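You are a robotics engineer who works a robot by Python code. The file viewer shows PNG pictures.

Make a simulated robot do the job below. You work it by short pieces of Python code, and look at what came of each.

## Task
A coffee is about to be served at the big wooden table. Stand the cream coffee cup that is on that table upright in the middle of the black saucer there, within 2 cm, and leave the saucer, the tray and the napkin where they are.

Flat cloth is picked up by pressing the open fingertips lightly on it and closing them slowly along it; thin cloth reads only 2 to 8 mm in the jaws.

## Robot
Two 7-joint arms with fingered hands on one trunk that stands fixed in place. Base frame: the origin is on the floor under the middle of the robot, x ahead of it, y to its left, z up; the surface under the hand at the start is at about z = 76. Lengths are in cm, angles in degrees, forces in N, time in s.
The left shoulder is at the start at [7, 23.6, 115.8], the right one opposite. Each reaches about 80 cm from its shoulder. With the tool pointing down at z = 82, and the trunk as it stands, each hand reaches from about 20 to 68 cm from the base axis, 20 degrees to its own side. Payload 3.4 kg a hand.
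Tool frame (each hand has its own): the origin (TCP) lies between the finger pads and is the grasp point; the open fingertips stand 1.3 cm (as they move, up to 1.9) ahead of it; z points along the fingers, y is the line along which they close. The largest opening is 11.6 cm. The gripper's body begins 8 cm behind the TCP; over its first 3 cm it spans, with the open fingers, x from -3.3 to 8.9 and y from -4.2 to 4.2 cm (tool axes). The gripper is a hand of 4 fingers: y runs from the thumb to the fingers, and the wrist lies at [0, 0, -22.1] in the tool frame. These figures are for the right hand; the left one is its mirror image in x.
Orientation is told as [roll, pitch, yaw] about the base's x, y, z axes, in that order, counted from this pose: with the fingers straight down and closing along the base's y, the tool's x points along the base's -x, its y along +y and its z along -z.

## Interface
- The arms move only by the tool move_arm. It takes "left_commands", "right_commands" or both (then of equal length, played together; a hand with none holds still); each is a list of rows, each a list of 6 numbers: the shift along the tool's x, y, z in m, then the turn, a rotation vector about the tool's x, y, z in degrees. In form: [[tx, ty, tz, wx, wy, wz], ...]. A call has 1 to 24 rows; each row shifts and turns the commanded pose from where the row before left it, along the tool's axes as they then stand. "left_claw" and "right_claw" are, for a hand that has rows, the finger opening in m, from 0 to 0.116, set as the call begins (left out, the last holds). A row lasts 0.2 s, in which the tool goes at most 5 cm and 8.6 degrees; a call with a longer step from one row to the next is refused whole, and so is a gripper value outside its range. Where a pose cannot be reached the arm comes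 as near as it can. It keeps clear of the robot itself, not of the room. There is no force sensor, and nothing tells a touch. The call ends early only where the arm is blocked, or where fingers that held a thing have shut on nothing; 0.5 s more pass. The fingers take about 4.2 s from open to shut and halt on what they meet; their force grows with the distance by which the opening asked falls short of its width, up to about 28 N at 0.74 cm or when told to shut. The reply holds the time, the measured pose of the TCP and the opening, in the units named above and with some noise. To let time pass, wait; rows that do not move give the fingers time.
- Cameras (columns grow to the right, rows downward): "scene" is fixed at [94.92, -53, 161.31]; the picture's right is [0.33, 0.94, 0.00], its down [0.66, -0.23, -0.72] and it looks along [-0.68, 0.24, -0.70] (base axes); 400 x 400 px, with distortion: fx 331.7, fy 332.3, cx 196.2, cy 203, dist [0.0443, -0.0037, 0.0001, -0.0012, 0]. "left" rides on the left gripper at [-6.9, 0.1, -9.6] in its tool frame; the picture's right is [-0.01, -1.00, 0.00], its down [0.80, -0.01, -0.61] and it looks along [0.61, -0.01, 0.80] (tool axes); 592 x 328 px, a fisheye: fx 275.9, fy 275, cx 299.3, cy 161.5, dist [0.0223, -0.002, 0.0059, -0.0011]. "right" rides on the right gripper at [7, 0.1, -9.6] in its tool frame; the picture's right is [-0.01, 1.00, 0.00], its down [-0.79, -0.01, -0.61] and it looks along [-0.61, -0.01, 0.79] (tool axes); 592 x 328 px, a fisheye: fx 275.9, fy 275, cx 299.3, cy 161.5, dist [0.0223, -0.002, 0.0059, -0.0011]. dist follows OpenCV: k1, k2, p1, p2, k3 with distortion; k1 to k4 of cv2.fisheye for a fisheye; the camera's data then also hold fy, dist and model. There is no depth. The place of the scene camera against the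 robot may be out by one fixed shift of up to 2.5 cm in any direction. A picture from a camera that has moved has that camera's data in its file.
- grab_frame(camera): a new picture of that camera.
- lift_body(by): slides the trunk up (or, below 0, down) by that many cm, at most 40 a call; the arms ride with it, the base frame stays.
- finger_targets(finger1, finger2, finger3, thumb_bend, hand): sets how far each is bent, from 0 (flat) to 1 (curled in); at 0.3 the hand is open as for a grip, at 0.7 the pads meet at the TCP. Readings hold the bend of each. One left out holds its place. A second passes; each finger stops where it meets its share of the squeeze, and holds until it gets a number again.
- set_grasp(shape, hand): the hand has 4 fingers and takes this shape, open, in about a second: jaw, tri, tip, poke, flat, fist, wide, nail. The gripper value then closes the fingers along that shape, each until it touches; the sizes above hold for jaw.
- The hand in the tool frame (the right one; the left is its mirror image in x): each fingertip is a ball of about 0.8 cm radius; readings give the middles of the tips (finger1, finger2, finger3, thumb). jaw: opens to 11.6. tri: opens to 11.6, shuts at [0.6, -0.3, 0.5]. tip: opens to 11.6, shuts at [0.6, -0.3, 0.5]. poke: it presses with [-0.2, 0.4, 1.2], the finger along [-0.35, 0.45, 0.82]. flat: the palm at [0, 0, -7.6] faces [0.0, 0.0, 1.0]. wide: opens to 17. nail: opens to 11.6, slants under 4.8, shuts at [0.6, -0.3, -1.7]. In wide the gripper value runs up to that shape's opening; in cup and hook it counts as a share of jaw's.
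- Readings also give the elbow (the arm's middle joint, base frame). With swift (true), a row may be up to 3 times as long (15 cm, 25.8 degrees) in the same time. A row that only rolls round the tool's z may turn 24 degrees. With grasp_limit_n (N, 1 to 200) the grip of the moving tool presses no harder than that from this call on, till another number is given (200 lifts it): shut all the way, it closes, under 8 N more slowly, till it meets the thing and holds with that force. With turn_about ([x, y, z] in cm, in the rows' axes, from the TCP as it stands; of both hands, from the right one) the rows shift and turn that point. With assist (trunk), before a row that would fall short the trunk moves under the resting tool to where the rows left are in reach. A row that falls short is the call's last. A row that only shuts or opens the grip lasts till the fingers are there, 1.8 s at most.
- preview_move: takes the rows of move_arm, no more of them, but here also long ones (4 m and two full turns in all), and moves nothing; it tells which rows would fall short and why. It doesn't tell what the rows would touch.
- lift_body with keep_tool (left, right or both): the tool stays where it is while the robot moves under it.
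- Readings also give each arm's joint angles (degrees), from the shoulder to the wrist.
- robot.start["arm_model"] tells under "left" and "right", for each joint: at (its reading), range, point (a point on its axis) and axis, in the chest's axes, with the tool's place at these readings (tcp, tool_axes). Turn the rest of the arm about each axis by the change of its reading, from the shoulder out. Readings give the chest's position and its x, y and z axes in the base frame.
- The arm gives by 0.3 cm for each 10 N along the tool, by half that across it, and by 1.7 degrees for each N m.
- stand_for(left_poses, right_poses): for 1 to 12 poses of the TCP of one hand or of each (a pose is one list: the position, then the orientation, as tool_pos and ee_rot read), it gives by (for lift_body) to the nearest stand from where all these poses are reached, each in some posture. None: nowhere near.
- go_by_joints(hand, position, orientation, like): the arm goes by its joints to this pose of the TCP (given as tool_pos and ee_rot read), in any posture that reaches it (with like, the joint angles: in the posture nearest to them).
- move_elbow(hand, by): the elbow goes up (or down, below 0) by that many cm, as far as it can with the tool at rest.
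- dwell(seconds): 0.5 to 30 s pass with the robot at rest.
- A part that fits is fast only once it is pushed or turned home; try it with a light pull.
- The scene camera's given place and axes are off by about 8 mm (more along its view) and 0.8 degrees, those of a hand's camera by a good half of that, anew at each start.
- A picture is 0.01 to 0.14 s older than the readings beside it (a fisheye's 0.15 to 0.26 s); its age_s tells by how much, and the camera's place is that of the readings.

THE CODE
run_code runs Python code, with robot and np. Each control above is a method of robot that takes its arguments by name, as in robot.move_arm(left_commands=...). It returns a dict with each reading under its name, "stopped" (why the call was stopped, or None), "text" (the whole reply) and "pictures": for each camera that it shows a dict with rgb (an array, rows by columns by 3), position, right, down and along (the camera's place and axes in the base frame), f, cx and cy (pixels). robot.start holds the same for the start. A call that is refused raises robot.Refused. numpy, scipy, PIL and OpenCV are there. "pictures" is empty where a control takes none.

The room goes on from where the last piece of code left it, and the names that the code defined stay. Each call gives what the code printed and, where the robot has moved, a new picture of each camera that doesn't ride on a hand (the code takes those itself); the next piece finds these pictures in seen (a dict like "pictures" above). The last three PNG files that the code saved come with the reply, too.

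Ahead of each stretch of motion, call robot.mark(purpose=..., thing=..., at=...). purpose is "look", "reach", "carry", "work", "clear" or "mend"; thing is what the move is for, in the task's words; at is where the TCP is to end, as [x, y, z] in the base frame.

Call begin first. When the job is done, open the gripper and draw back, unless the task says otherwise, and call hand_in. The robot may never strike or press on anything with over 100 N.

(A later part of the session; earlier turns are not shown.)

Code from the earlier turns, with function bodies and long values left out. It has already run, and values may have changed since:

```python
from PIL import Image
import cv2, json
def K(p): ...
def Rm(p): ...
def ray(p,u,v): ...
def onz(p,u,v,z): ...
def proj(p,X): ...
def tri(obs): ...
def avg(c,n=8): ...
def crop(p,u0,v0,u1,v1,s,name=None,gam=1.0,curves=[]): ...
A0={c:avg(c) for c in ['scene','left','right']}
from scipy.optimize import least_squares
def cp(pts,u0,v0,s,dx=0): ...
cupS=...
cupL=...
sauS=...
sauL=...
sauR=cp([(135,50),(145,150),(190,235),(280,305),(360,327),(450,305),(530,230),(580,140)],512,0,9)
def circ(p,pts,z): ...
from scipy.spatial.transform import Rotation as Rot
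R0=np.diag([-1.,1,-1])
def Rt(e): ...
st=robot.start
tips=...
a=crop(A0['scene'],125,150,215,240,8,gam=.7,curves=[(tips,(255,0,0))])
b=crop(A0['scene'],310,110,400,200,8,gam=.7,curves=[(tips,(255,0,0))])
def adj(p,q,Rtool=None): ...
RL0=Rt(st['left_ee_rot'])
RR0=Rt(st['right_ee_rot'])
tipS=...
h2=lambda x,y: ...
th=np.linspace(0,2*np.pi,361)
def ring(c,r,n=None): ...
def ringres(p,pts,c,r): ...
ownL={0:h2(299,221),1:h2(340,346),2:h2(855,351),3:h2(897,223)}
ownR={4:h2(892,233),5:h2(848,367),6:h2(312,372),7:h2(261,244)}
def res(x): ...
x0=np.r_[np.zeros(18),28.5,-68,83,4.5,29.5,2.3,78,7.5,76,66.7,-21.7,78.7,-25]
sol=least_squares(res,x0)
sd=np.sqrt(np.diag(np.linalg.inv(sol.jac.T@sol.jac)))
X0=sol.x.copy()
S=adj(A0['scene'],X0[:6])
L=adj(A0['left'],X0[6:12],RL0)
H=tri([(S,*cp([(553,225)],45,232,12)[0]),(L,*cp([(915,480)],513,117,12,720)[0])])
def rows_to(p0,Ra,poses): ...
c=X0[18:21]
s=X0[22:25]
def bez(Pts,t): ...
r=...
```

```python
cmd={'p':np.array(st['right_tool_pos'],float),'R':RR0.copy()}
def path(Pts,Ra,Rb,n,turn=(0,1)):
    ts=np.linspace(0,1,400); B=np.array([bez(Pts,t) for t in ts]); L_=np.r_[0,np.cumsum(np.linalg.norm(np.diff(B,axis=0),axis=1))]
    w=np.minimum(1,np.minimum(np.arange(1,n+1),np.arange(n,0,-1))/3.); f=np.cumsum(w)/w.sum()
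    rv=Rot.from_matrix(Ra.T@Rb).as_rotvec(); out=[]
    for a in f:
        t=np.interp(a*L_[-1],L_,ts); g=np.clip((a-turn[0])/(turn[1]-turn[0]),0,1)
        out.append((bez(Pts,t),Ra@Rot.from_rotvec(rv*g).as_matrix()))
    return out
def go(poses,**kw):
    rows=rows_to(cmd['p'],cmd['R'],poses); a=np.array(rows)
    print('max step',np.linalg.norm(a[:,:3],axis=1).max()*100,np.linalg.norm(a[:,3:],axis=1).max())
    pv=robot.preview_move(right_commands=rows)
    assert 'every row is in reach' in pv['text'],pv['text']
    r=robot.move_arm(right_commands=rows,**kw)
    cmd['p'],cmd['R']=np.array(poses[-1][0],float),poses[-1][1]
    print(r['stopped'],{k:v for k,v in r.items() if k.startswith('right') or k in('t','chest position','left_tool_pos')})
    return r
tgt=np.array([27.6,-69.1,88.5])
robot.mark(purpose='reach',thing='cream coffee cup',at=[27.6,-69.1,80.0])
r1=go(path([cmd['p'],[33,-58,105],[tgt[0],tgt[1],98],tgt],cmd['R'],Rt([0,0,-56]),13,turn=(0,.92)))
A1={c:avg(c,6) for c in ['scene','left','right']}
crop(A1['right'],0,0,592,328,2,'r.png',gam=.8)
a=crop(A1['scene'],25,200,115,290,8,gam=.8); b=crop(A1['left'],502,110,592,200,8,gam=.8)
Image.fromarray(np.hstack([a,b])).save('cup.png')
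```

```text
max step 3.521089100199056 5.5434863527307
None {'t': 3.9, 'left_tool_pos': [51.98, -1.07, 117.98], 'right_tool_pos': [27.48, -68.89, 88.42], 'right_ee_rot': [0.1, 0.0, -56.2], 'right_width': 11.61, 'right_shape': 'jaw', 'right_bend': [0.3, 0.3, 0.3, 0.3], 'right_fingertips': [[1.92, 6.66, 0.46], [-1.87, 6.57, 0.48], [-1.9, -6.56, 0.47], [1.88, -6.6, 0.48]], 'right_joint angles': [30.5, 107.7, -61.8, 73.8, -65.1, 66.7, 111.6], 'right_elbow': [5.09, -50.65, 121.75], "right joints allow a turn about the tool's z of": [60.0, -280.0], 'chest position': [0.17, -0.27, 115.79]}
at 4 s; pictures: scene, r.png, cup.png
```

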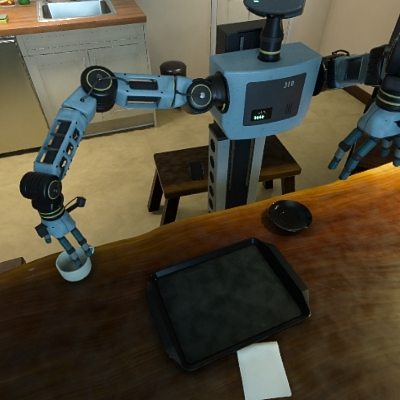

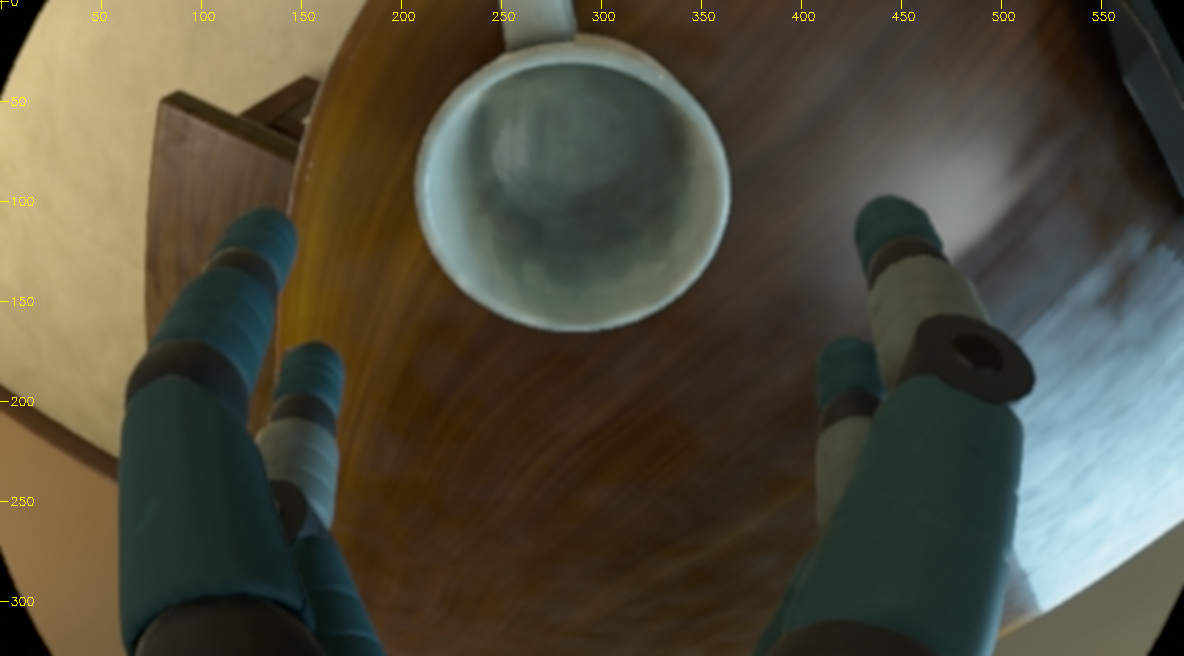

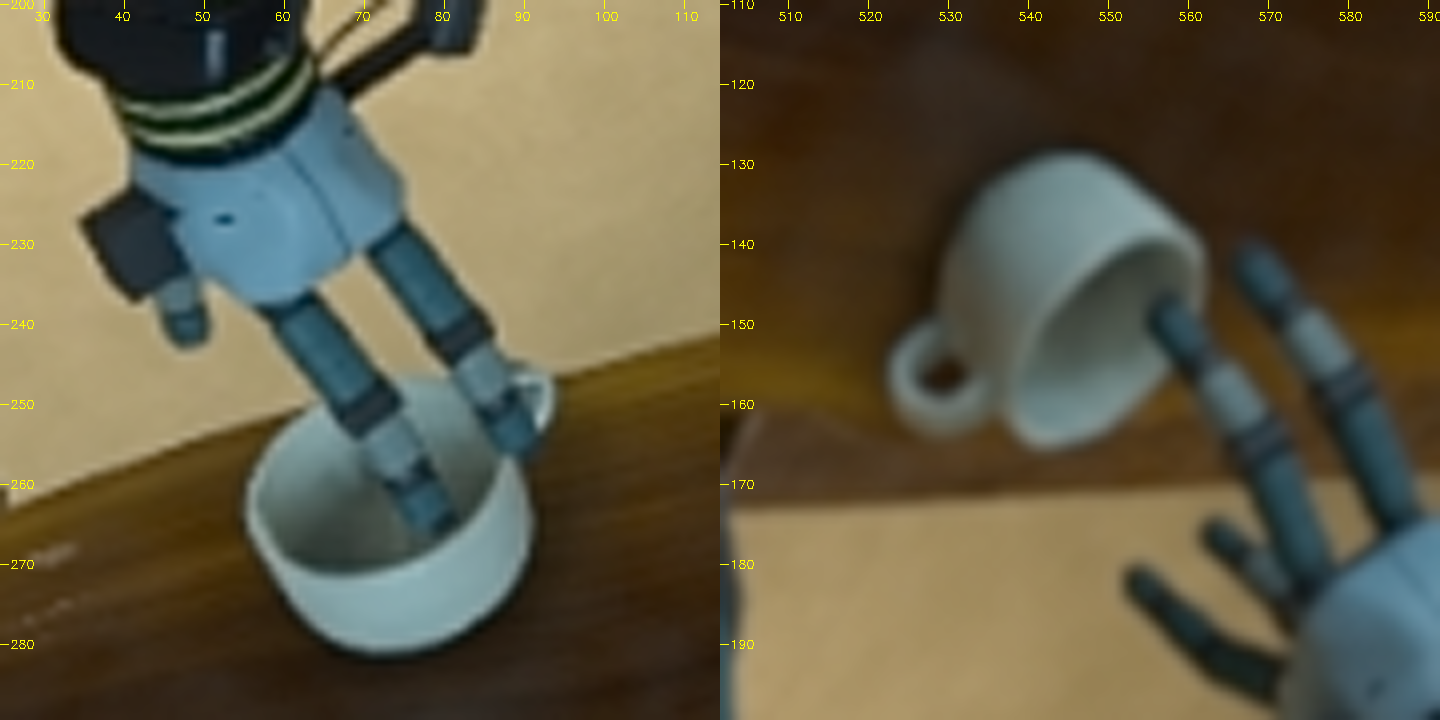

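```python
cupR1=[h2(*a) for a in [(415,188),(424,139),(453,92),(500,56),(590,34),(640,50),(690,92),(721,140),(731,192),(718,250),(680,296),(630,323),(575,332),(520,324),(465,295),(428,245)]]
RR1=Rt(r1['right_ee_rot'])
tips1=np.array(r1['right_tool_pos'])+np.array(r1['right_fingertips'])@RR1.T
tipS1={0:cp([(516,437)],25,200,8)[0],1:cp([(434,517)],25,200,8)[0],2:cp([(187,327)],25,200,8)[0]}
tipL1={0:cp([(1167,313)],502,110,8,720)[0],1:cp([(1254,263)],502,110,8,720)[0],2:cp([(1219,535)],502,110,8,720)[0],3:cp([(1139,582)],502,110,8,720)[0]}
def res2(x):
    S=adj(A0['scene'],x[:6]);L=adj(A1['left'],x[6:12],RL0);Rr=adj(A1['right'],x[12:18],RR1)
    r=[res(x),ringres(Rr,cupR1,x[18:21],x[21])/1.5]
    for i,uv in tipS1.items(): r.append((proj(S,tips1[i])[0]-uv)/.7)
    for i,uv in tipL1.items(): r.append((proj(L,tips1[i])[0]-uv)/1.)
    return np.concatenate(r)
sol=least_squares(res2,X0); sd=np.sqrt(np.diag(np.linalg.inv(sol.jac.T@sol.jac)))
print(sol.x,sd,sol.cost,sep='\n'); X1=sol.x.copy()
Rr=adj(A1['right'],X1[12:18],RR1)
for z in [81.5,82,82.5,83]:
    a=circ(Rr,cupR1,z);b=circ(A1['right'],cupR1,z)
    print(z,a,RR1.T@(np.r_[a[0][:2],z]-r1['right_tool_pos']),b,RR1.T@(np.r_[b[0][:2],z]-r1['right_tool_pos']))
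print(RR1.T@(A1['right']['position']-r1['right_tool_pos']))
S=adj(A0['scene'],X1[:6]);L=adj(A0['left'],X1[6:12],RL0)
c=X1[18:21]
cur=[(ring(c,X1[21],60),(255,0,0)),(ring([c[0],c[1],78],X1[21],60),(0,255,0)),(ring([c[0],c[1],76],3,60),(0,0,255))]
a=crop(S,45,232,105,292,12,gam=.8,curves=cur); b=crop(L,513,117,573,177,12,gam=.8,curves=cur)
Image.fromarray(np.hstack([a,b])).save('cup.png')
def ball(p,X,r=.8):
    d=X-p['position'];d/=np.linalg.norm(d);e=np.cross(d,[0.3,.2,1]);e/=np.linalg.norm(e);f=np.cross(d,e);t=np.linspace(0,2*np.pi,30)
    return X+r*(np.outer(np.cos(t),e)+np.outer(np.sin(t),f))
crop(Rr,0,0,592,328,2,'r.png',gam=.8,curves=cur+[(ball(Rr,t),(255,255,0)) for t in tips1]);
```

```text
[ -0.6   -0.37   0.97  -0.66  -0.27   0.08   0.13   0.09   0.13  -0.05   0.68   0.2   -0.46   0.75   0.81  -0.01   0.04   0.21  27.31 -69.18  82.64
   4.66  29.51   2.53  78.11   7.44  75.9   66.17 -22.43  78.29 -25.33]
[0.24 0.26 0.22 0.14 0.2  0.14 0.09 0.08 0.1  0.11 0.18 0.11 0.08 0.08 0.09 0.17 0.22 0.19 0.06 0.08 0.11 0.04 0.2  0.11 0.26 0.06 0.26 0.18 0.17
 0.17 0.18]
33.30243162284306
81.5 (array([ 27.55, -69.67,   5.04]), 0.08) [-0.69 -0.39  6.92] (array([ 26.87, -70.04,   5.31]), 0.09) [-0.62 -1.16  6.92]
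82 (array([ 27.44, -69.46,   4.88]), 0.08) [-0.45 -0.36  6.42] (array([ 26.76, -69.84,   5.15]), 0.08) [-0.39 -1.14  6.42]
82.5 (array([ 27.34, -69.25,   4.72]), 0.08) [-0.22 -0.33  5.92] (array([ 26.66, -69.63,   4.98]), 0.08) [-0.16 -1.1   5.92]
83 (array([ 27.24, -69.05,   4.56]), 0.07) [ 0.   -0.3   5.42] (array([ 26.55, -69.42,   4.82]), 0.08) [ 0.08 -1.08  5.42]
[ 6.96 -0.19 -9.54]
at 4 s; pictures: cup.png, r.png
```

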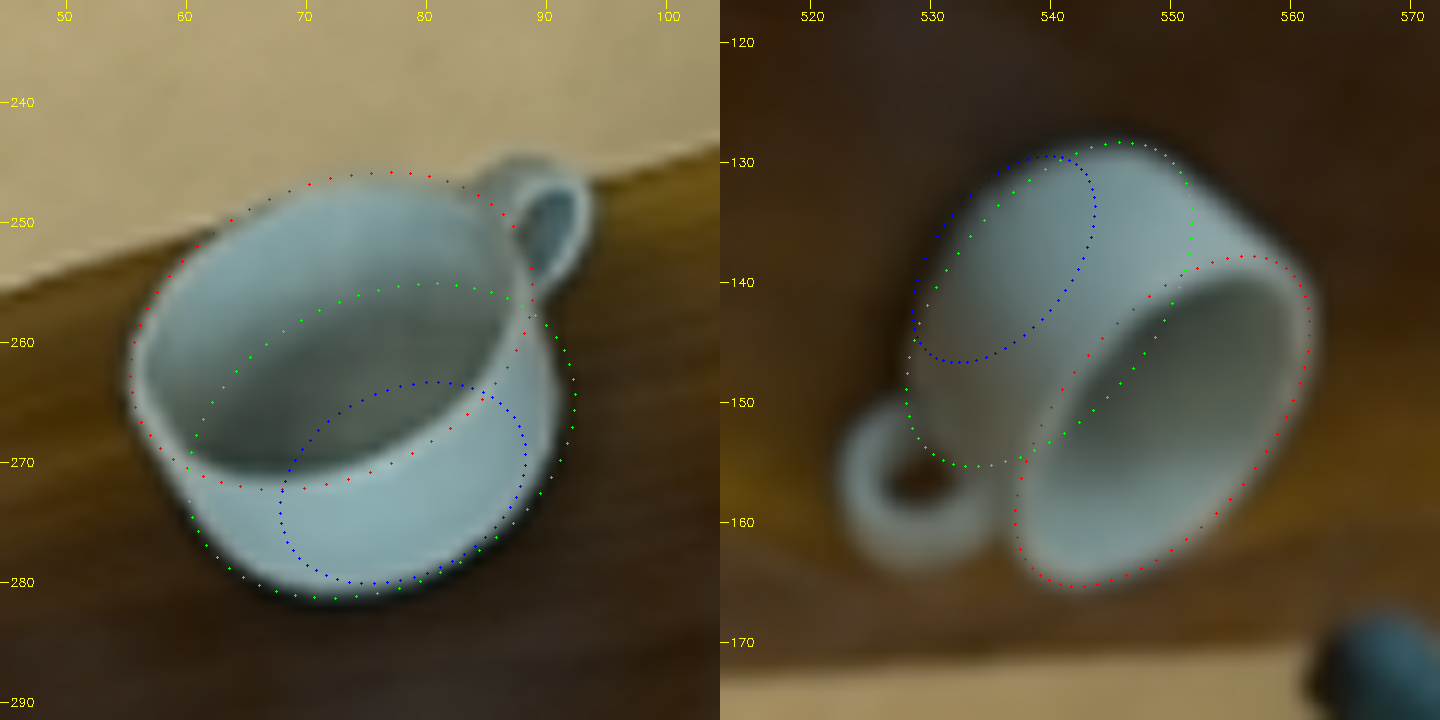

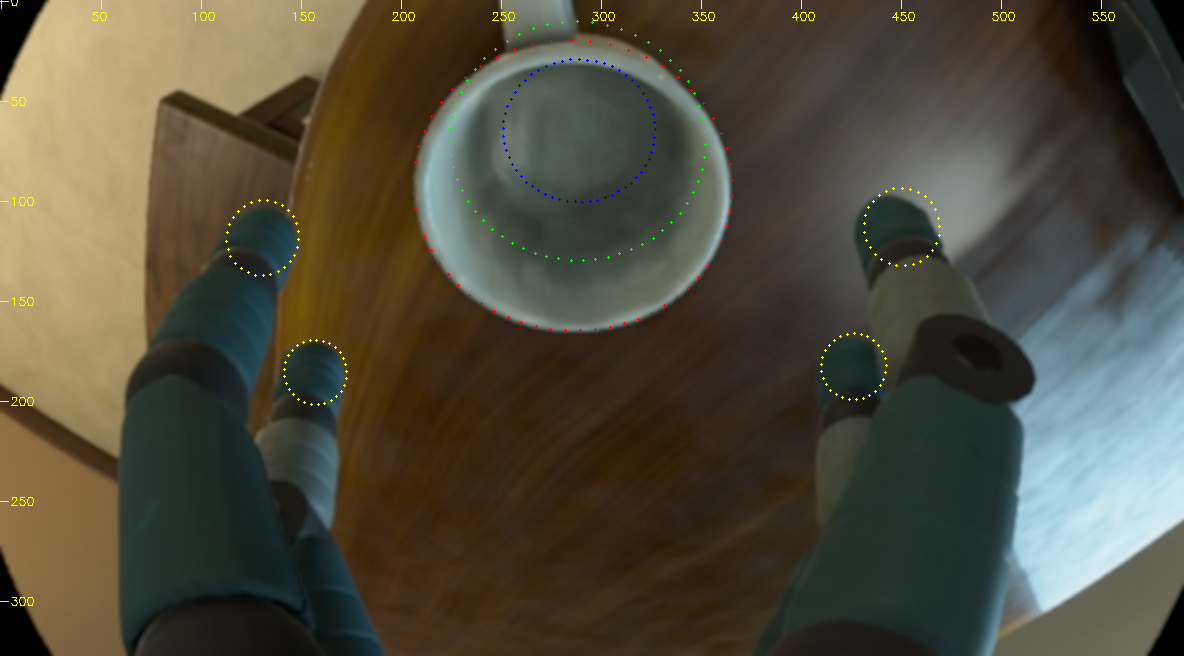

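```python
g=np.array([27.45,-69.35,80.6])
robot.mark(purpose='reach',thing='cream coffee cup',at=[27.3,-69.2,80.5])
r2=go(path([cmd['p'],[g[0],g[1],86],g],cmd['R'],cmd['R'],5))
r3=robot.move_arm(right_commands=[[0]*6],right_claw=0.0,grasp_limit_n=15)
print(r3['text'])
A2={c:avg(c,6) for c in ['scene','left','right']}
crop(A2['right'],0,0,592,328,2,'r.png',gam=.8)
a=crop(A2['scene'],25,210,115,300,8,gam=.8); b=crop(A2['left'],502,110,592,200,8,gam=.8)
Image.fromarray(np.hstack([a,b])).save('cup.png')
```

```text
max step 2.6362513723851553 0.0
None {'t': 5.4, 'left_tool_pos': [51.99, -1.06, 117.98], 'right_tool_pos': [27.24, -69.21, 80.61], 'right_ee_rot': [0.2, 0.2, -56.1], 'right_width': 11.61, 'right_shape': 'jaw', 'right_bend': [0.3, 0.3, 0.3, 0.3], 'right_fingertips': [[1.92, 6.66, 0.46], [-1.87, 6.57, 0.48], [-1.9, -6.56, 0.47], [1.88, -6.6, 0.48]], 'right_joint angles': [27.3, 99.0, -66.4, 67.5, -64.5, 58.4, 109.4], 'right_elbow': [7.17, -51.02, 117.81], "right joints allow a turn about the tool's z of": [60.0, -280.0], 'chest position': [0.19, -0.28, 115.79]}
t: 7.8
left_tool_pos: [51.98, -1.09, 117.98]
left_ee_rot: [0.1, 0.2, -0.1]
left_width: 11.59
left_shape: jaw
left_bend: [0.3, 0.3, 0.3, 0.3]
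left_fingertips: [[-1.94, 6.6, 0.46], [1.86, 6.64, 0.5], [1.89, -6.58, 0.5], [-1.9, -6.55, 0.48]]
left_joint angles: [115.0, -6.0, -80.3, 37.8, -79.2, 113.5, -41.8]
left_elbow: [31.21, 17.85, 127.56]
right_tool_pos: [27.23, -69.23, 80.58]
right_ee_rot: [0.2, 0.0, -56.2]
right_width: 7.46
right_shape: jaw
right_bend: [0.45, 0.44, 0.44, 0.45]
right_fingertips: [[1.93, 4.47, 0.49], [-1.87, 4.61, 0.49], [-1.93, -4.64, 0.46], [1.83, -4.45, 0.42]]
right_joint angles: [27.3, 99.0, -66.5, 67.6, -64.5, 58.3, 109.4]
right_elbow: [7.0, -51.12, 117.74]
right joints allow a turn about the tool's z of: [60.0, -280.0]
trunk travel left (down, up): [-66.5, 27.5]
chest position: [0.18, -0.31, 115.79]
chest axes: [[1.0, 0.0, -0.0021], [0.0, 1.0, 0.0026], [0.0021, -0.0026, 1.0]]
at 8 s; pictures: scene, r.png, cup.png
```

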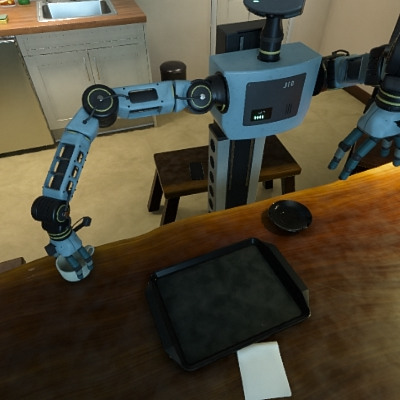

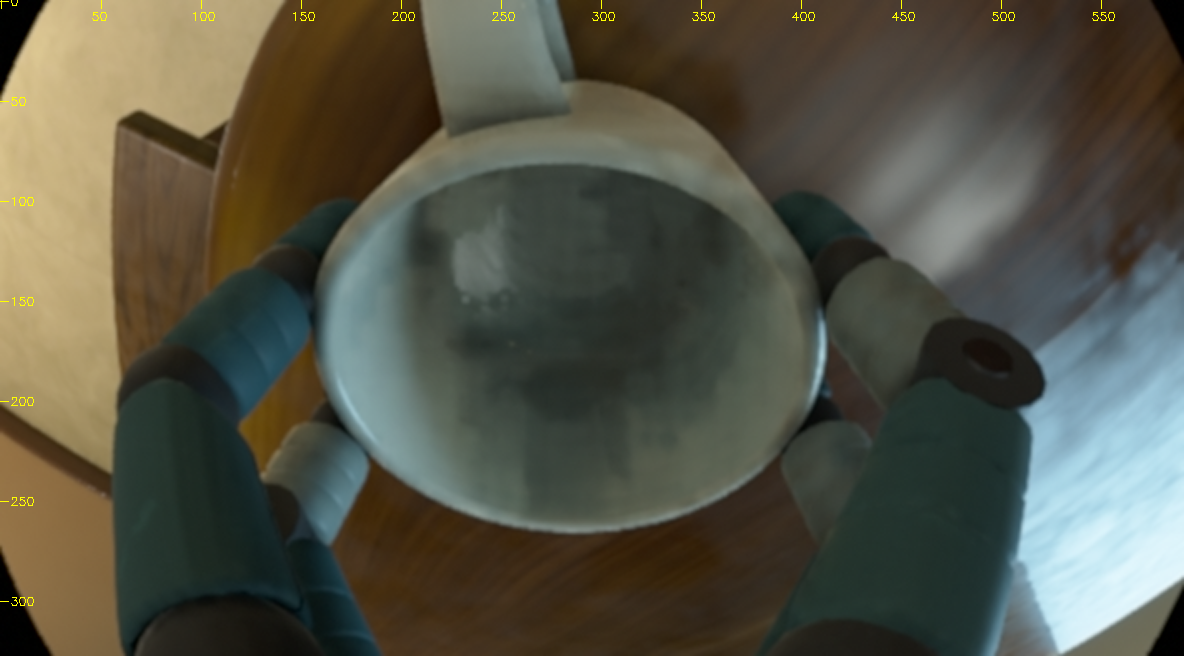

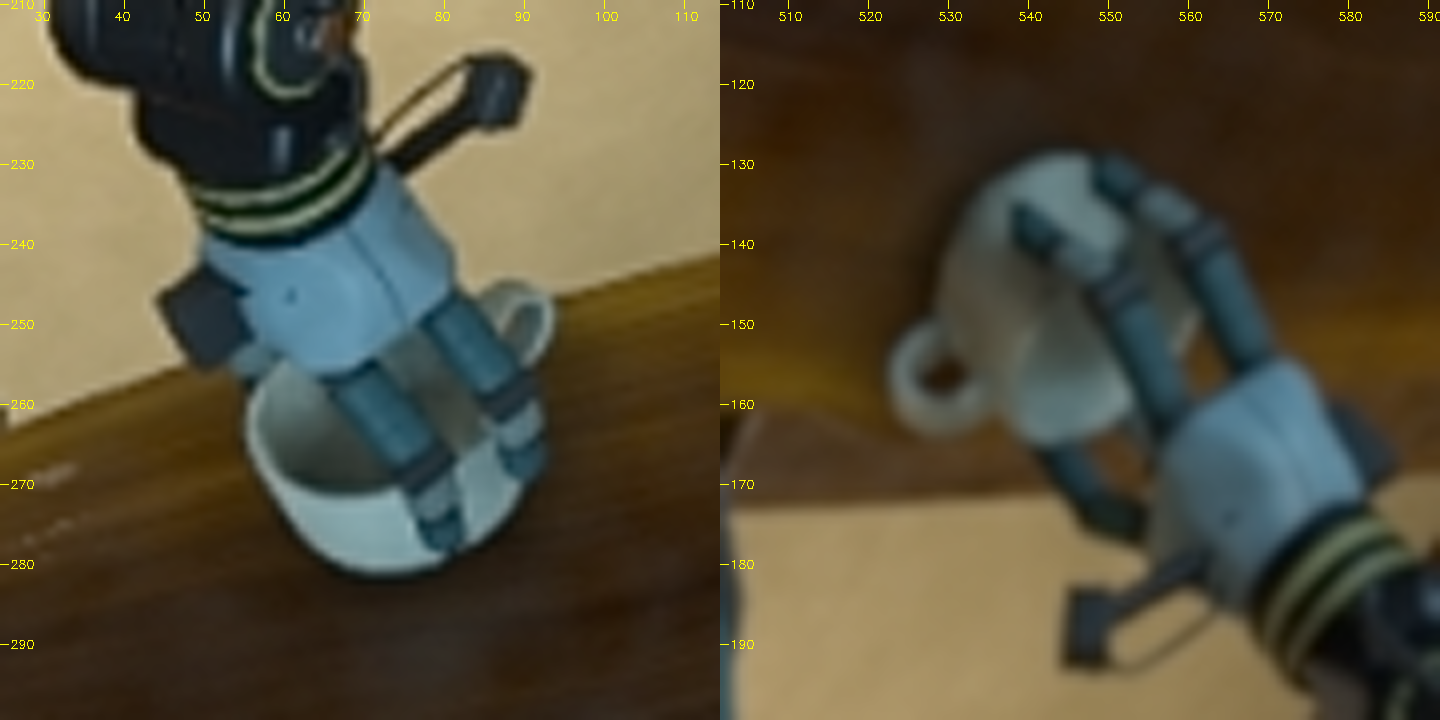

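```python
s=X1[22:25]
robot.mark(purpose='carry',thing='cream coffee cup',at=[float(s[0]),float(s[1]),81.2])
r4=go(path([cmd['p'],cmd['p']+[0,0,4],cmd['p']+[.8,1,7]],cmd['R'],cmd['R'],5))
q=robot.grab_frame(camera='right')['pictures']['right']
gr=lambda p:cv2.GaussianBlur(cv2.cvtColor(p['rgb'].astype(np.uint8),cv2.COLOR_RGB2GRAY),(3,3),0)
m=cv2.matchTemplate(gr(q)[200:310,180:400],gr(A2['right'])[230:280,210:370],cv2.TM_CCOEFF_NORMED); _,mv,_,ml=cv2.minMaxLoc(m)
print('rim shift px',np.array(ml)-30,mv)
if abs(r4['right_width']-r3['right_width'])<.3 and np.abs(np.array(ml)-30).max()<8:
    r5=go(path([cmd['p'],[40,-55,93],[44,-14,94],[s[0]+1,s[1],92],[s[0],s[1],85.5]],cmd['R'],Rt([0,0,45]),24,turn=(0,.97)))
A3={c:avg(c,6) for c in ['scene','left','right']}
crop(A3['right'],0,0,592,328,2,'r.png',gam=.7)
a=crop(A3['scene'],245,155,335,245,8,gam=.7); b=crop(A3['left'],222,60,342,180,6,gam=.7)
Image.fromarray(np.hstack([a,b])).save('cup.png')
```

```text
max step 2.3864695546700907 0.0
None {'t': 9.2, 'left_tool_pos': [51.99, -1.1, 117.97], 'right_tool_pos': [27.9, -68.15, 87.7], 'right_ee_rot': [0.1, 0.0, -56.2], 'right_width': 7.46, 'right_shape': 'jaw', 'right_bend': [0.45, 0.44, 0.44, 0.45], 'right_fingertips': [[1.93, 4.47, 0.49], [-1.87, 4.61, 0.49], [-1.93, -4.64, 0.46], [1.83, -4.45, 0.42]], 'right_joint angles': [32.6, 106.8, -62.9, 75.3, -67.2, 66.4, 113.8], 'right_elbow': [5.09, -50.38, 121.03], "right joints allow a turn about the tool's z of": [60.0, -280.0], 'chest position': [0.19, -0.31, 115.81]}
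rim shift px [0 0] 0.9917981028556824
max step 3.5016605918075565 4.732895970009386
None {'t': 15.4, 'left_tool_pos': [51.94, -0.98, 117.99], 'right_tool_pos': [29.24, 2.55, 85.64], 'right_ee_rot': [-0.2, 0.0, 44.8], 'right_width': 7.44, 'right_shape': 'jaw', 'right_bend': [0.45, 0.44, 0.44, 0.45], 'right_fingertips': [[1.93, 4.47, 0.49], [-1.87, 4.61, 0.49], [-1.93, -4.64, 0.46], [1.83, -4.45, 0.42]], 'right_joint angles': [66.5, 14.1, -87.3, 116.9, -112.2, 97.4, 145.9], 'right_elbow': [31.99, -27.66, 105.1], "right joints allow a turn about the tool's z of": [30.0, -320.0], 'chest position': [0.34, 0.03, 115.8]}
at 15 s; pictures: scene, r.png, cup.png
```

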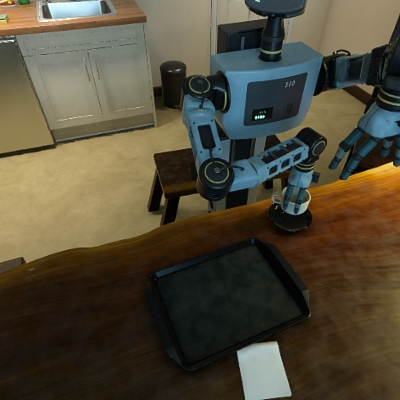

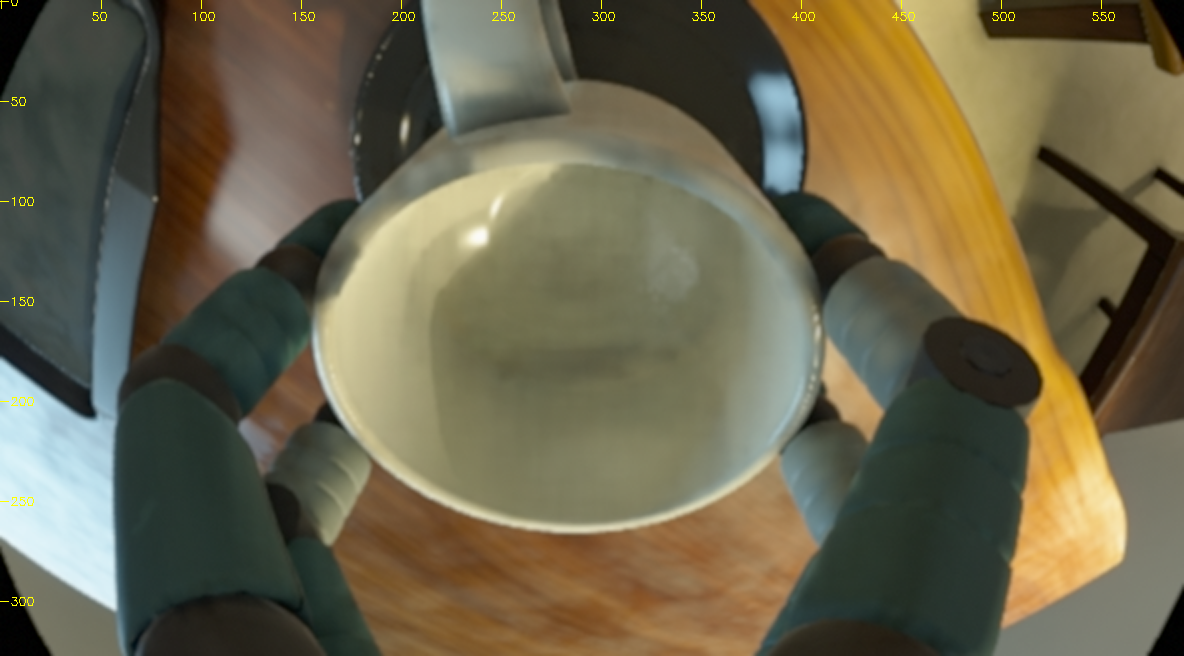

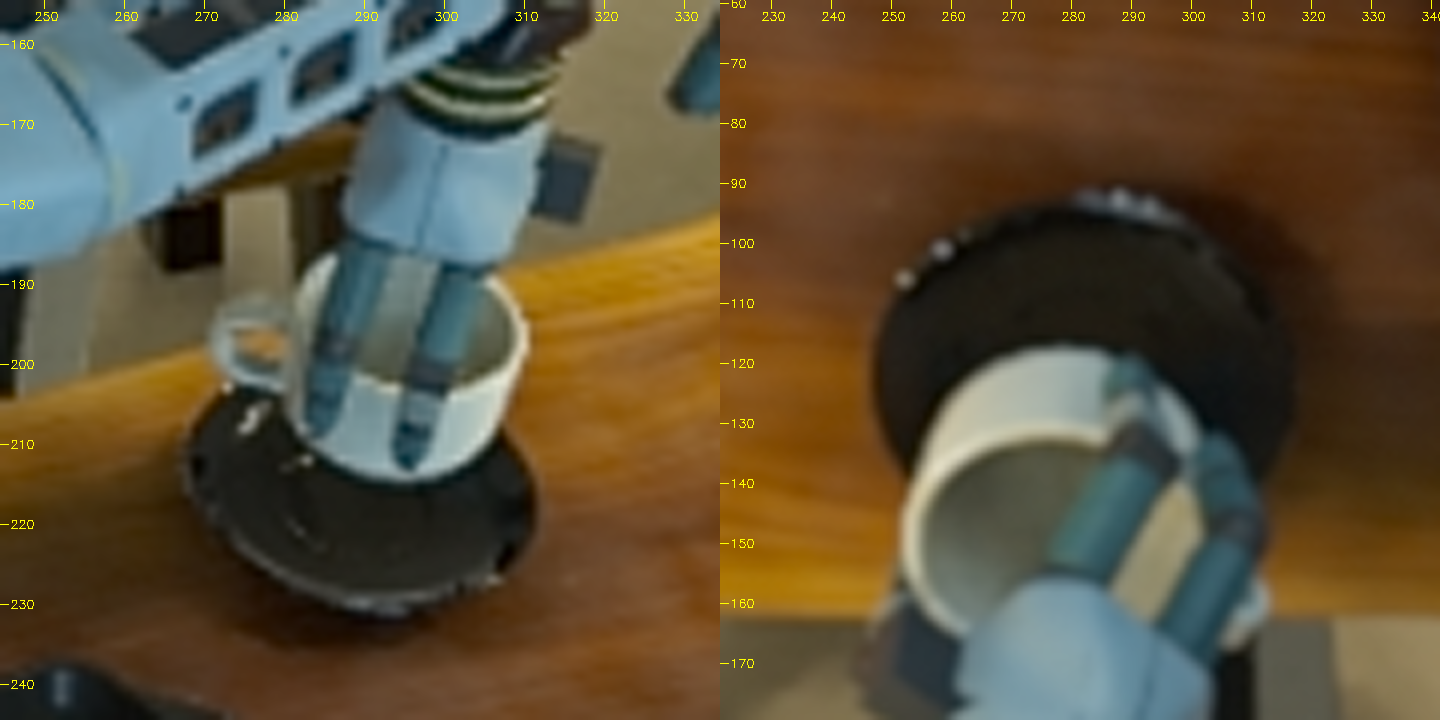

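```python
RR3=Rt(r5['right_ee_rot']);p3=np.array(r5['right_tool_pos']);RR2=Rt(r3['right_ee_rot']);p2=np.array(r3['right_tool_pos'])
sauR3=[h2(*a) for a in [(399,3),(375,42),(358,85),(350,130),(352,165),(358,193),(752,3),(778,42),(797,88),(806,135),(806,170),(803,190)]]
cupR3=[h2(*a) for a in [(312,325),(320,385),(372,463),(440,506),(510,527),(580,533),(650,525),(720,498),(780,450),(815,385),(823,320)]]
cupS3=cp([(296,292),(312,264),(492,276),(520,305),(528,340),(510,372),(475,392),(380,392)],245,155,8)
cupL3=cp([(903,530),(918,475),(960,440),(1020,421),(1080,424),(908,585),(945,632)],222,60,6,720)
tips3=p3+np.array(r5['right_fingertips'])@RR3.T
def res3(x):
    S=adj(A0['scene'],x[:6]);L=adj(A3['left'],x[6:12],RL0);Rr=adj(A3['right'],x[12:18],RR3)
    ct=RR2.T@(x[18:21]-p2)+x[31:34]; c3=p3+RR3@ct
    return np.concatenate([res2(x),x[31:34]/[.15,.15,.05],ringres(Rr,sauR3,x[22:25],x[25])/1.5,ringres(Rr,cupR3,c3,x[21])/2,ringres(S,cupS3,c3,x[21])/.8,ringres(L,cupL3,c3,x[21])/.8])
sol=least_squares(res3,np.r_[X1,0,0,0]); sd=np.sqrt(np.diag(np.linalg.inv(sol.jac.T@sol.jac)))
print(sol.x,sd,sol.cost,sep='\n'); X3=sol.x.copy()
ct=RR2.T@(X3[18:21]-p2)+X3[31:34]; c3=p3+RR3@ct; s=X3[22:25]; print('cup in tool',ct,'cup',c3,'saucer',s)
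S=adj(A3['scene'],X3[:6]);L=adj(A3['left'],X3[6:12],RL0);Rr=adj(A3['right'],X3[12:18],RR3)
cur=[(ring(c3,X3[21],60),(255,0,0)),(ring(s,X3[25],90),(0,255,0))]
crop(Rr,0,0,592,328,2,'r.png',gam=.7,curves=cur)
a=crop(S,245,155,335,245,8,gam=.7,curves=cur); b=crop(L,222,60,342,180,6,gam=.7,curves=cur)
Image.fromarray(np.hstack([a,b])).save('cup.png')
S0=adj(A0['scene'],X3[:6]);L0=adj(A0['left'],X3[6:12],RL0);Rr0=adj(A0['right'],X3[12:18],RR0)
well_in=cp([(257,5),(272,60),(300,92),(335,104),(375,92),(410,55),(432,5)],512,0,9)
well_out=cp([(208,5),(222,70),(265,138),(335,170),(400,145),(450,80),(478,5)],512,0,9)
for z in [76,76.4,76.8,77.2]: print(z,circ(Rr0,well_in,z),circ(Rr0,well_out,z),onz(S0,*cp([(352,375)],250,176,9)[0],z))
print(circ(Rr0,sauR,s[2]),circ(S0,sauS,s[2]),circ(L0,sauL,s[2]))
cur=[(ring([s[0],s[1],76.6],2.8,30),(255,0,0)),(ring(s,X3[25],60),(0,255,0))]
def enh(p): q=dict(p);q['rgb']=np.clip(p['rgb']*5,0,255);return q
a=crop(enh(S0),260,186,320,246,9,gam=.8,curves=cur); b=crop(enh(L0),237,78,327,168,6,gam=.8,curves=cur); d=crop(Rr0,522,0,582,60,9,gam=.6,curves=cur)
Image.fromarray(np.hstack([a,b,d])).save('sau.png')
```

```text
[ -0.49  -0.3    0.96  -0.66  -0.23   0.16   0.17   0.04   0.21  -0.09   0.83   0.05  -0.48   0.74   0.78   0.04   0.05   0.05  27.34 -69.27  82.54
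   4.7   29.33   2.47  78.09   7.48  75.87  66.16 -22.38  78.29 -25.25  -0.4   -0.05   0.02]
[0.2  0.23 0.19 0.12 0.16 0.11 0.08 0.08 0.09 0.08 0.13 0.09 0.07 0.07 0.08 0.11 0.2  0.14 0.05 0.06 0.08 0.03 0.07 0.06 0.13 0.04 0.24 0.16 0.17
 0.16 0.17 0.06 0.05 0.04]
46.98953895225232
cup in tool [-0.49  0.03 -1.94] cup [29.56  2.92 87.58] saucer [29.33  2.47 78.09]
76 (array([29.33,  3.47,  2.89]), 0.05) (array([29.24,  3.51,  4.36]), 0.05) [28.89  2.96 76.  ]
76.4 (array([29.38,  3.04,  2.86]), 0.05) (array([29.29,  3.08,  4.32]), 0.05) [29.2  2.7 76.4]
76.8 (array([29.42,  2.61,  2.83]), 0.05) (array([29.33,  2.66,  4.28]), 0.05) [29.5   2.44 76.8 ]
77.2 (array([29.47,  2.19,  2.81]), 0.05) (array([29.38,  2.23,  4.24]), 0.05) [29.81  2.18 77.2 ]
(array([29.17,  2.46,  7.62]), 0.12) (array([29.38,  2.59,  7.47]), 0.13) (array([29.35,  2.43,  7.44]), 0.09)
at 15 s; pictures: r.png, cup.png, sau.png
```

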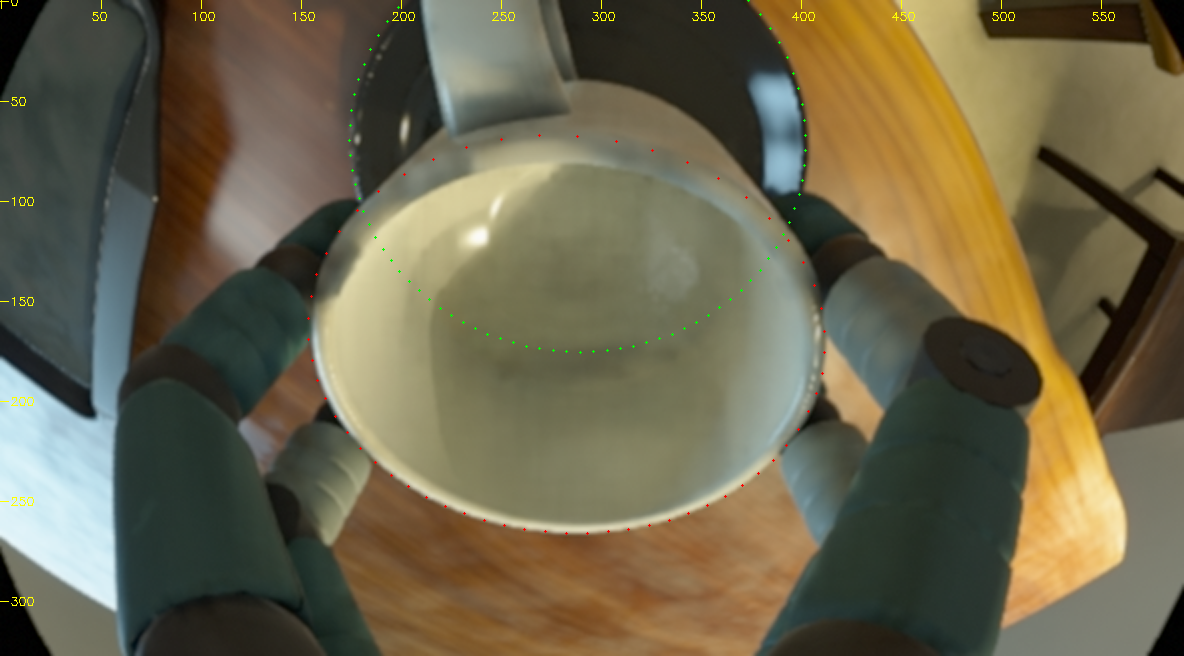

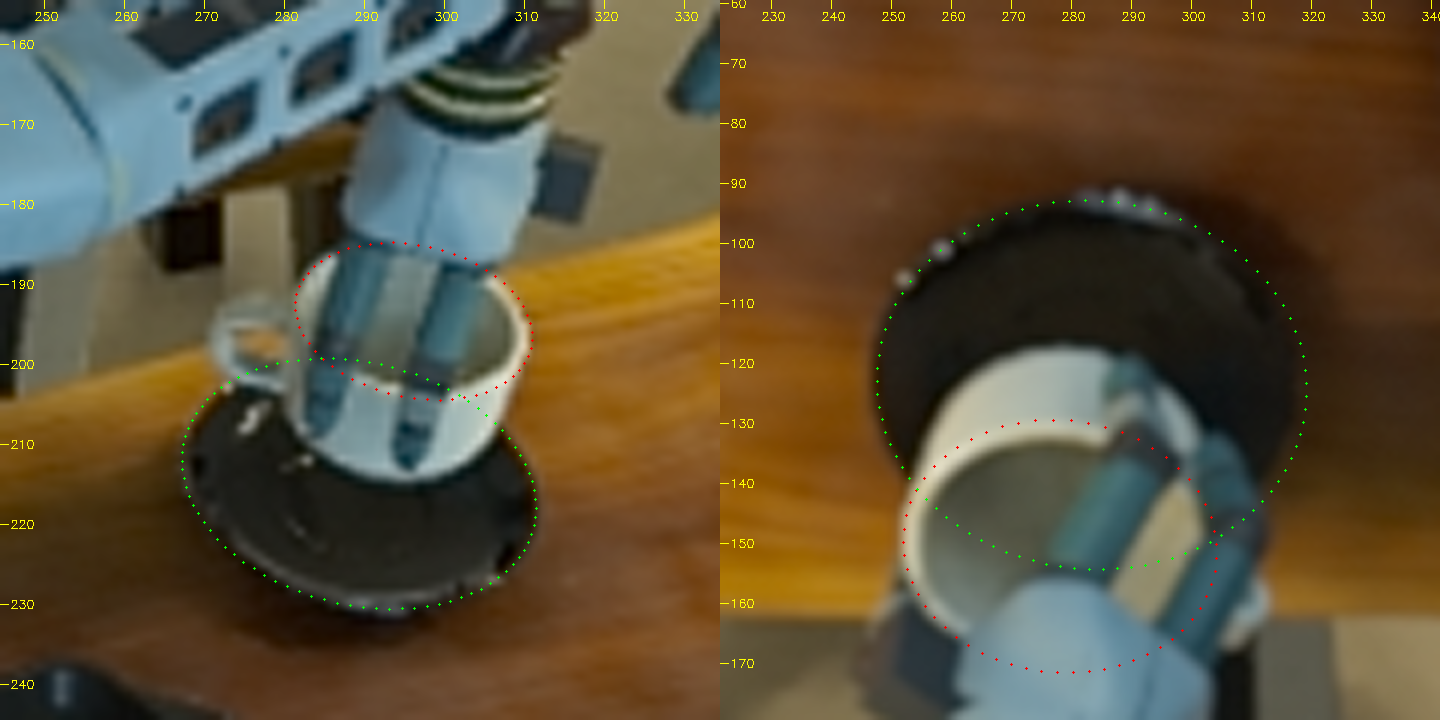

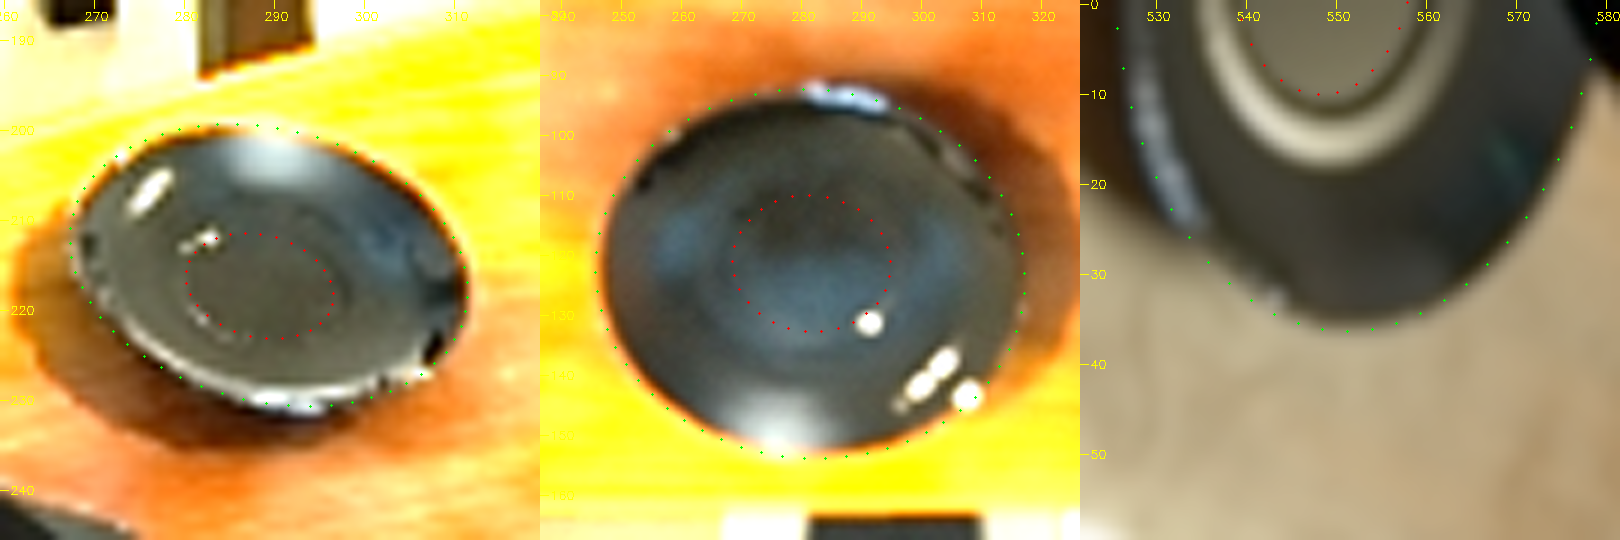

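```python
e=cmd['p']+[-.15,-.35,0]; e[2]=81.0
robot.mark(purpose='carry',thing='cream coffee cup',at=[29.1,2.2,81.15])
ps=[(np.array([*(cmd['p'][:2]+(e-cmd['p'])[:2]*f),z]),cmd['R']) for f,z in [(.3,84.7),(.7,83.4),(1,82.3),(1,81.65),(1,81.25),(1,81.0)]]
r6=go(ps)
A4={c:avg(c,6) for c in ['scene','left','right']}
def shift(a,b,box):
    u0,v0,u1,v1=box
    up=lambda i:cv2.resize(i,None,fx=4,fy=4,interpolation=cv2.INTER_CUBIC)
    m=cv2.matchTemplate(up(gr(b)[v0-15:v1+15,u0-15:u1+15]),up(gr(a)[v0:v1,u0:u1]),cv2.TM_CCOEFF_NORMED); _,mv,_,ml=cv2.minMaxLoc(m); return np.array(ml)/4-15,mv
print(shift(A3['right'],A4['right'],(210,230,370,280)),shift(A3['right'],A4['right'],(210,30,350,100)))
crop(A4['right'],0,0,592,328,2,'r.png',gam=.7)
a=crop(A4['scene'],245,155,335,245,8,gam=.7); b=crop(A4['left'],222,60,342,180,6,gam=.7)
Image.fromarray(np.hstack([a,b])).save('cup.png')
```

```text
max step 1.3088926617564913 0.0
None {'t': 17.2, 'left_tool_pos': [51.92, -0.98, 117.99], 'right_tool_pos': [29.3, 2.3, 81.19], 'right_ee_rot': [-0.1, 0.0, 44.8], 'right_width': 7.47, 'right_shape': 'jaw', 'right_bend': [0.45, 0.44, 0.44, 0.45], 'right_fingertips': [[1.93, 4.47, 0.49], [-1.87, 4.61, 0.49], [-1.93, -4.64, 0.46], [1.83, -4.45, 0.42]], 'right_joint angles': [63.0, 15.4, -92.1, 114.3, -117.8, 92.5, 144.0], 'right_elbow': [31.3, -27.96, 103.63], "right joints allow a turn about the tool's z of": [50.0, -320.0], 'chest position': [0.31, 0.03, 115.81]}
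(array([0.  , 0.25]), 0.9738951921463013) (array([0.  , 0.75]), 0.9841400384902954)
at 17 s; pictures: scene, r.png, cup.png
```

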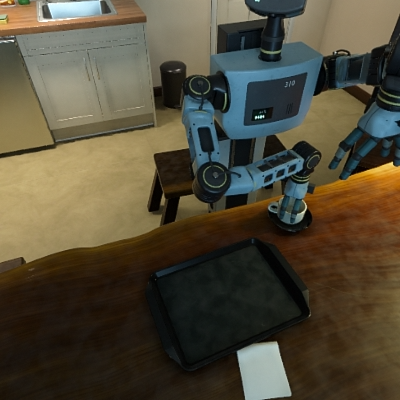

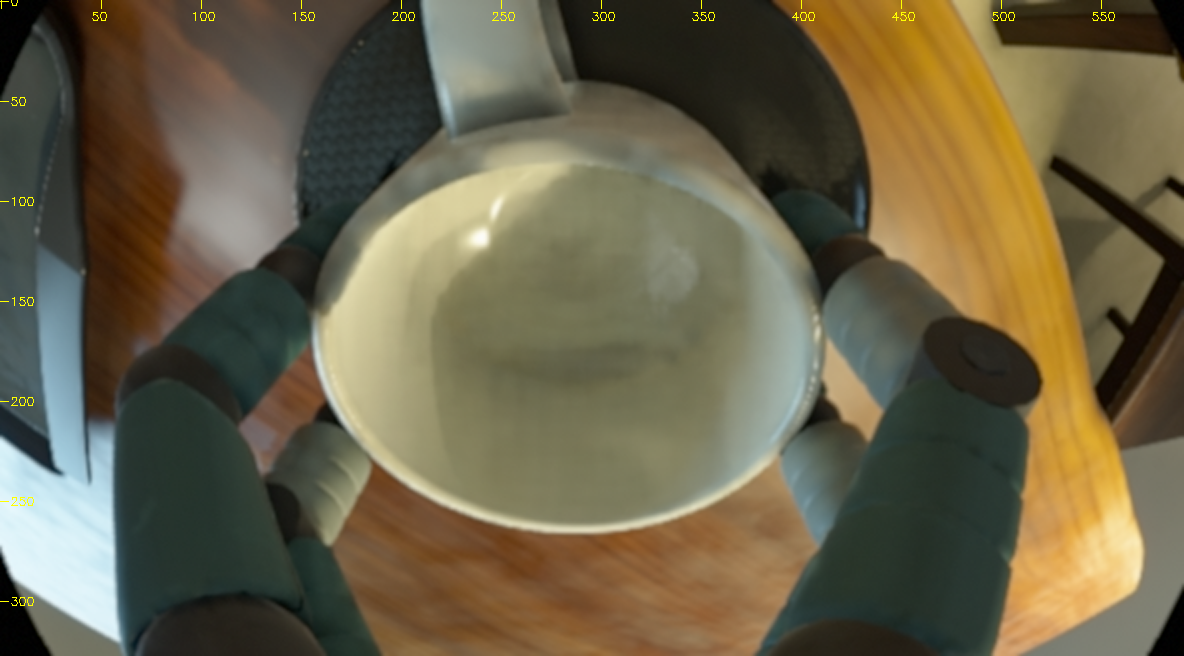

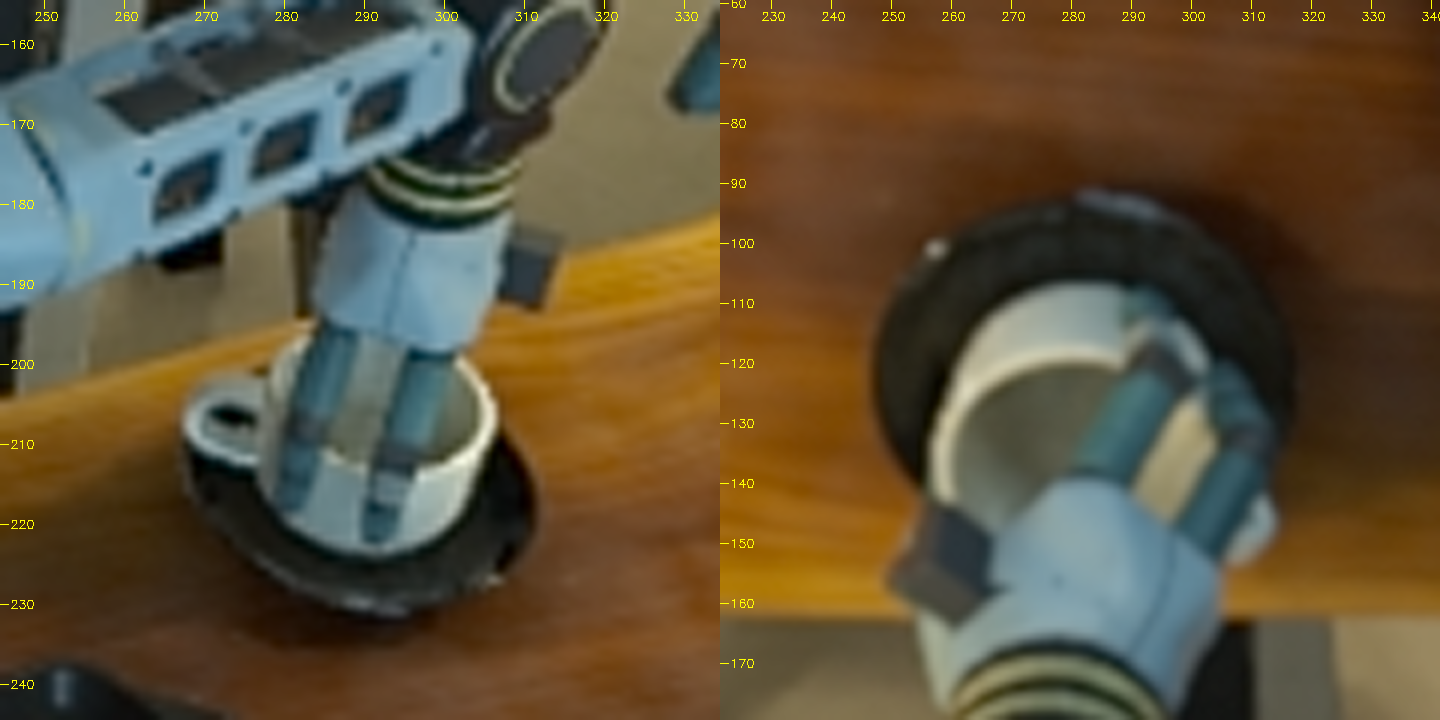

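```python
def edge(p,u0,u1,v0,v1):
    g=p['rgb'].mean(2)[v0:v1,u0:u1].mean(1); d=np.abs(np.diff(g)); i=d.argmax(); lo=max(i-2,0); w=d[lo:i+3]; return round(v0+.5+float((np.arange(lo,lo+len(w))*w).sum()/w.sum()),2)
for n,A in [('grasp',A2),('air',A3),('down',A4)]:
    p=A['right']; print(n,edge(p,280,300,258,275),edge(p,292,304,33,48),edge(p,328,332,42,60),edge(p,345,349,55,72),p['position'])
Image.fromarray(np.vstack([crop(A['right'],200,20,360,95,6,gam=.7) for A in (A2,A3,A4)])).save('r.png')
```

```text
grasp 265.76 40.29 49.52 59.69 [ 23.34 -63.46  90.04]
air 265.73 40.28 49.33 59.54 [24.31 -2.28 95.33]
down 266.13 40.7 49.88 59.89 [24.29 -2.65 90.7 ]
at 17 s; pictures: r.png
```

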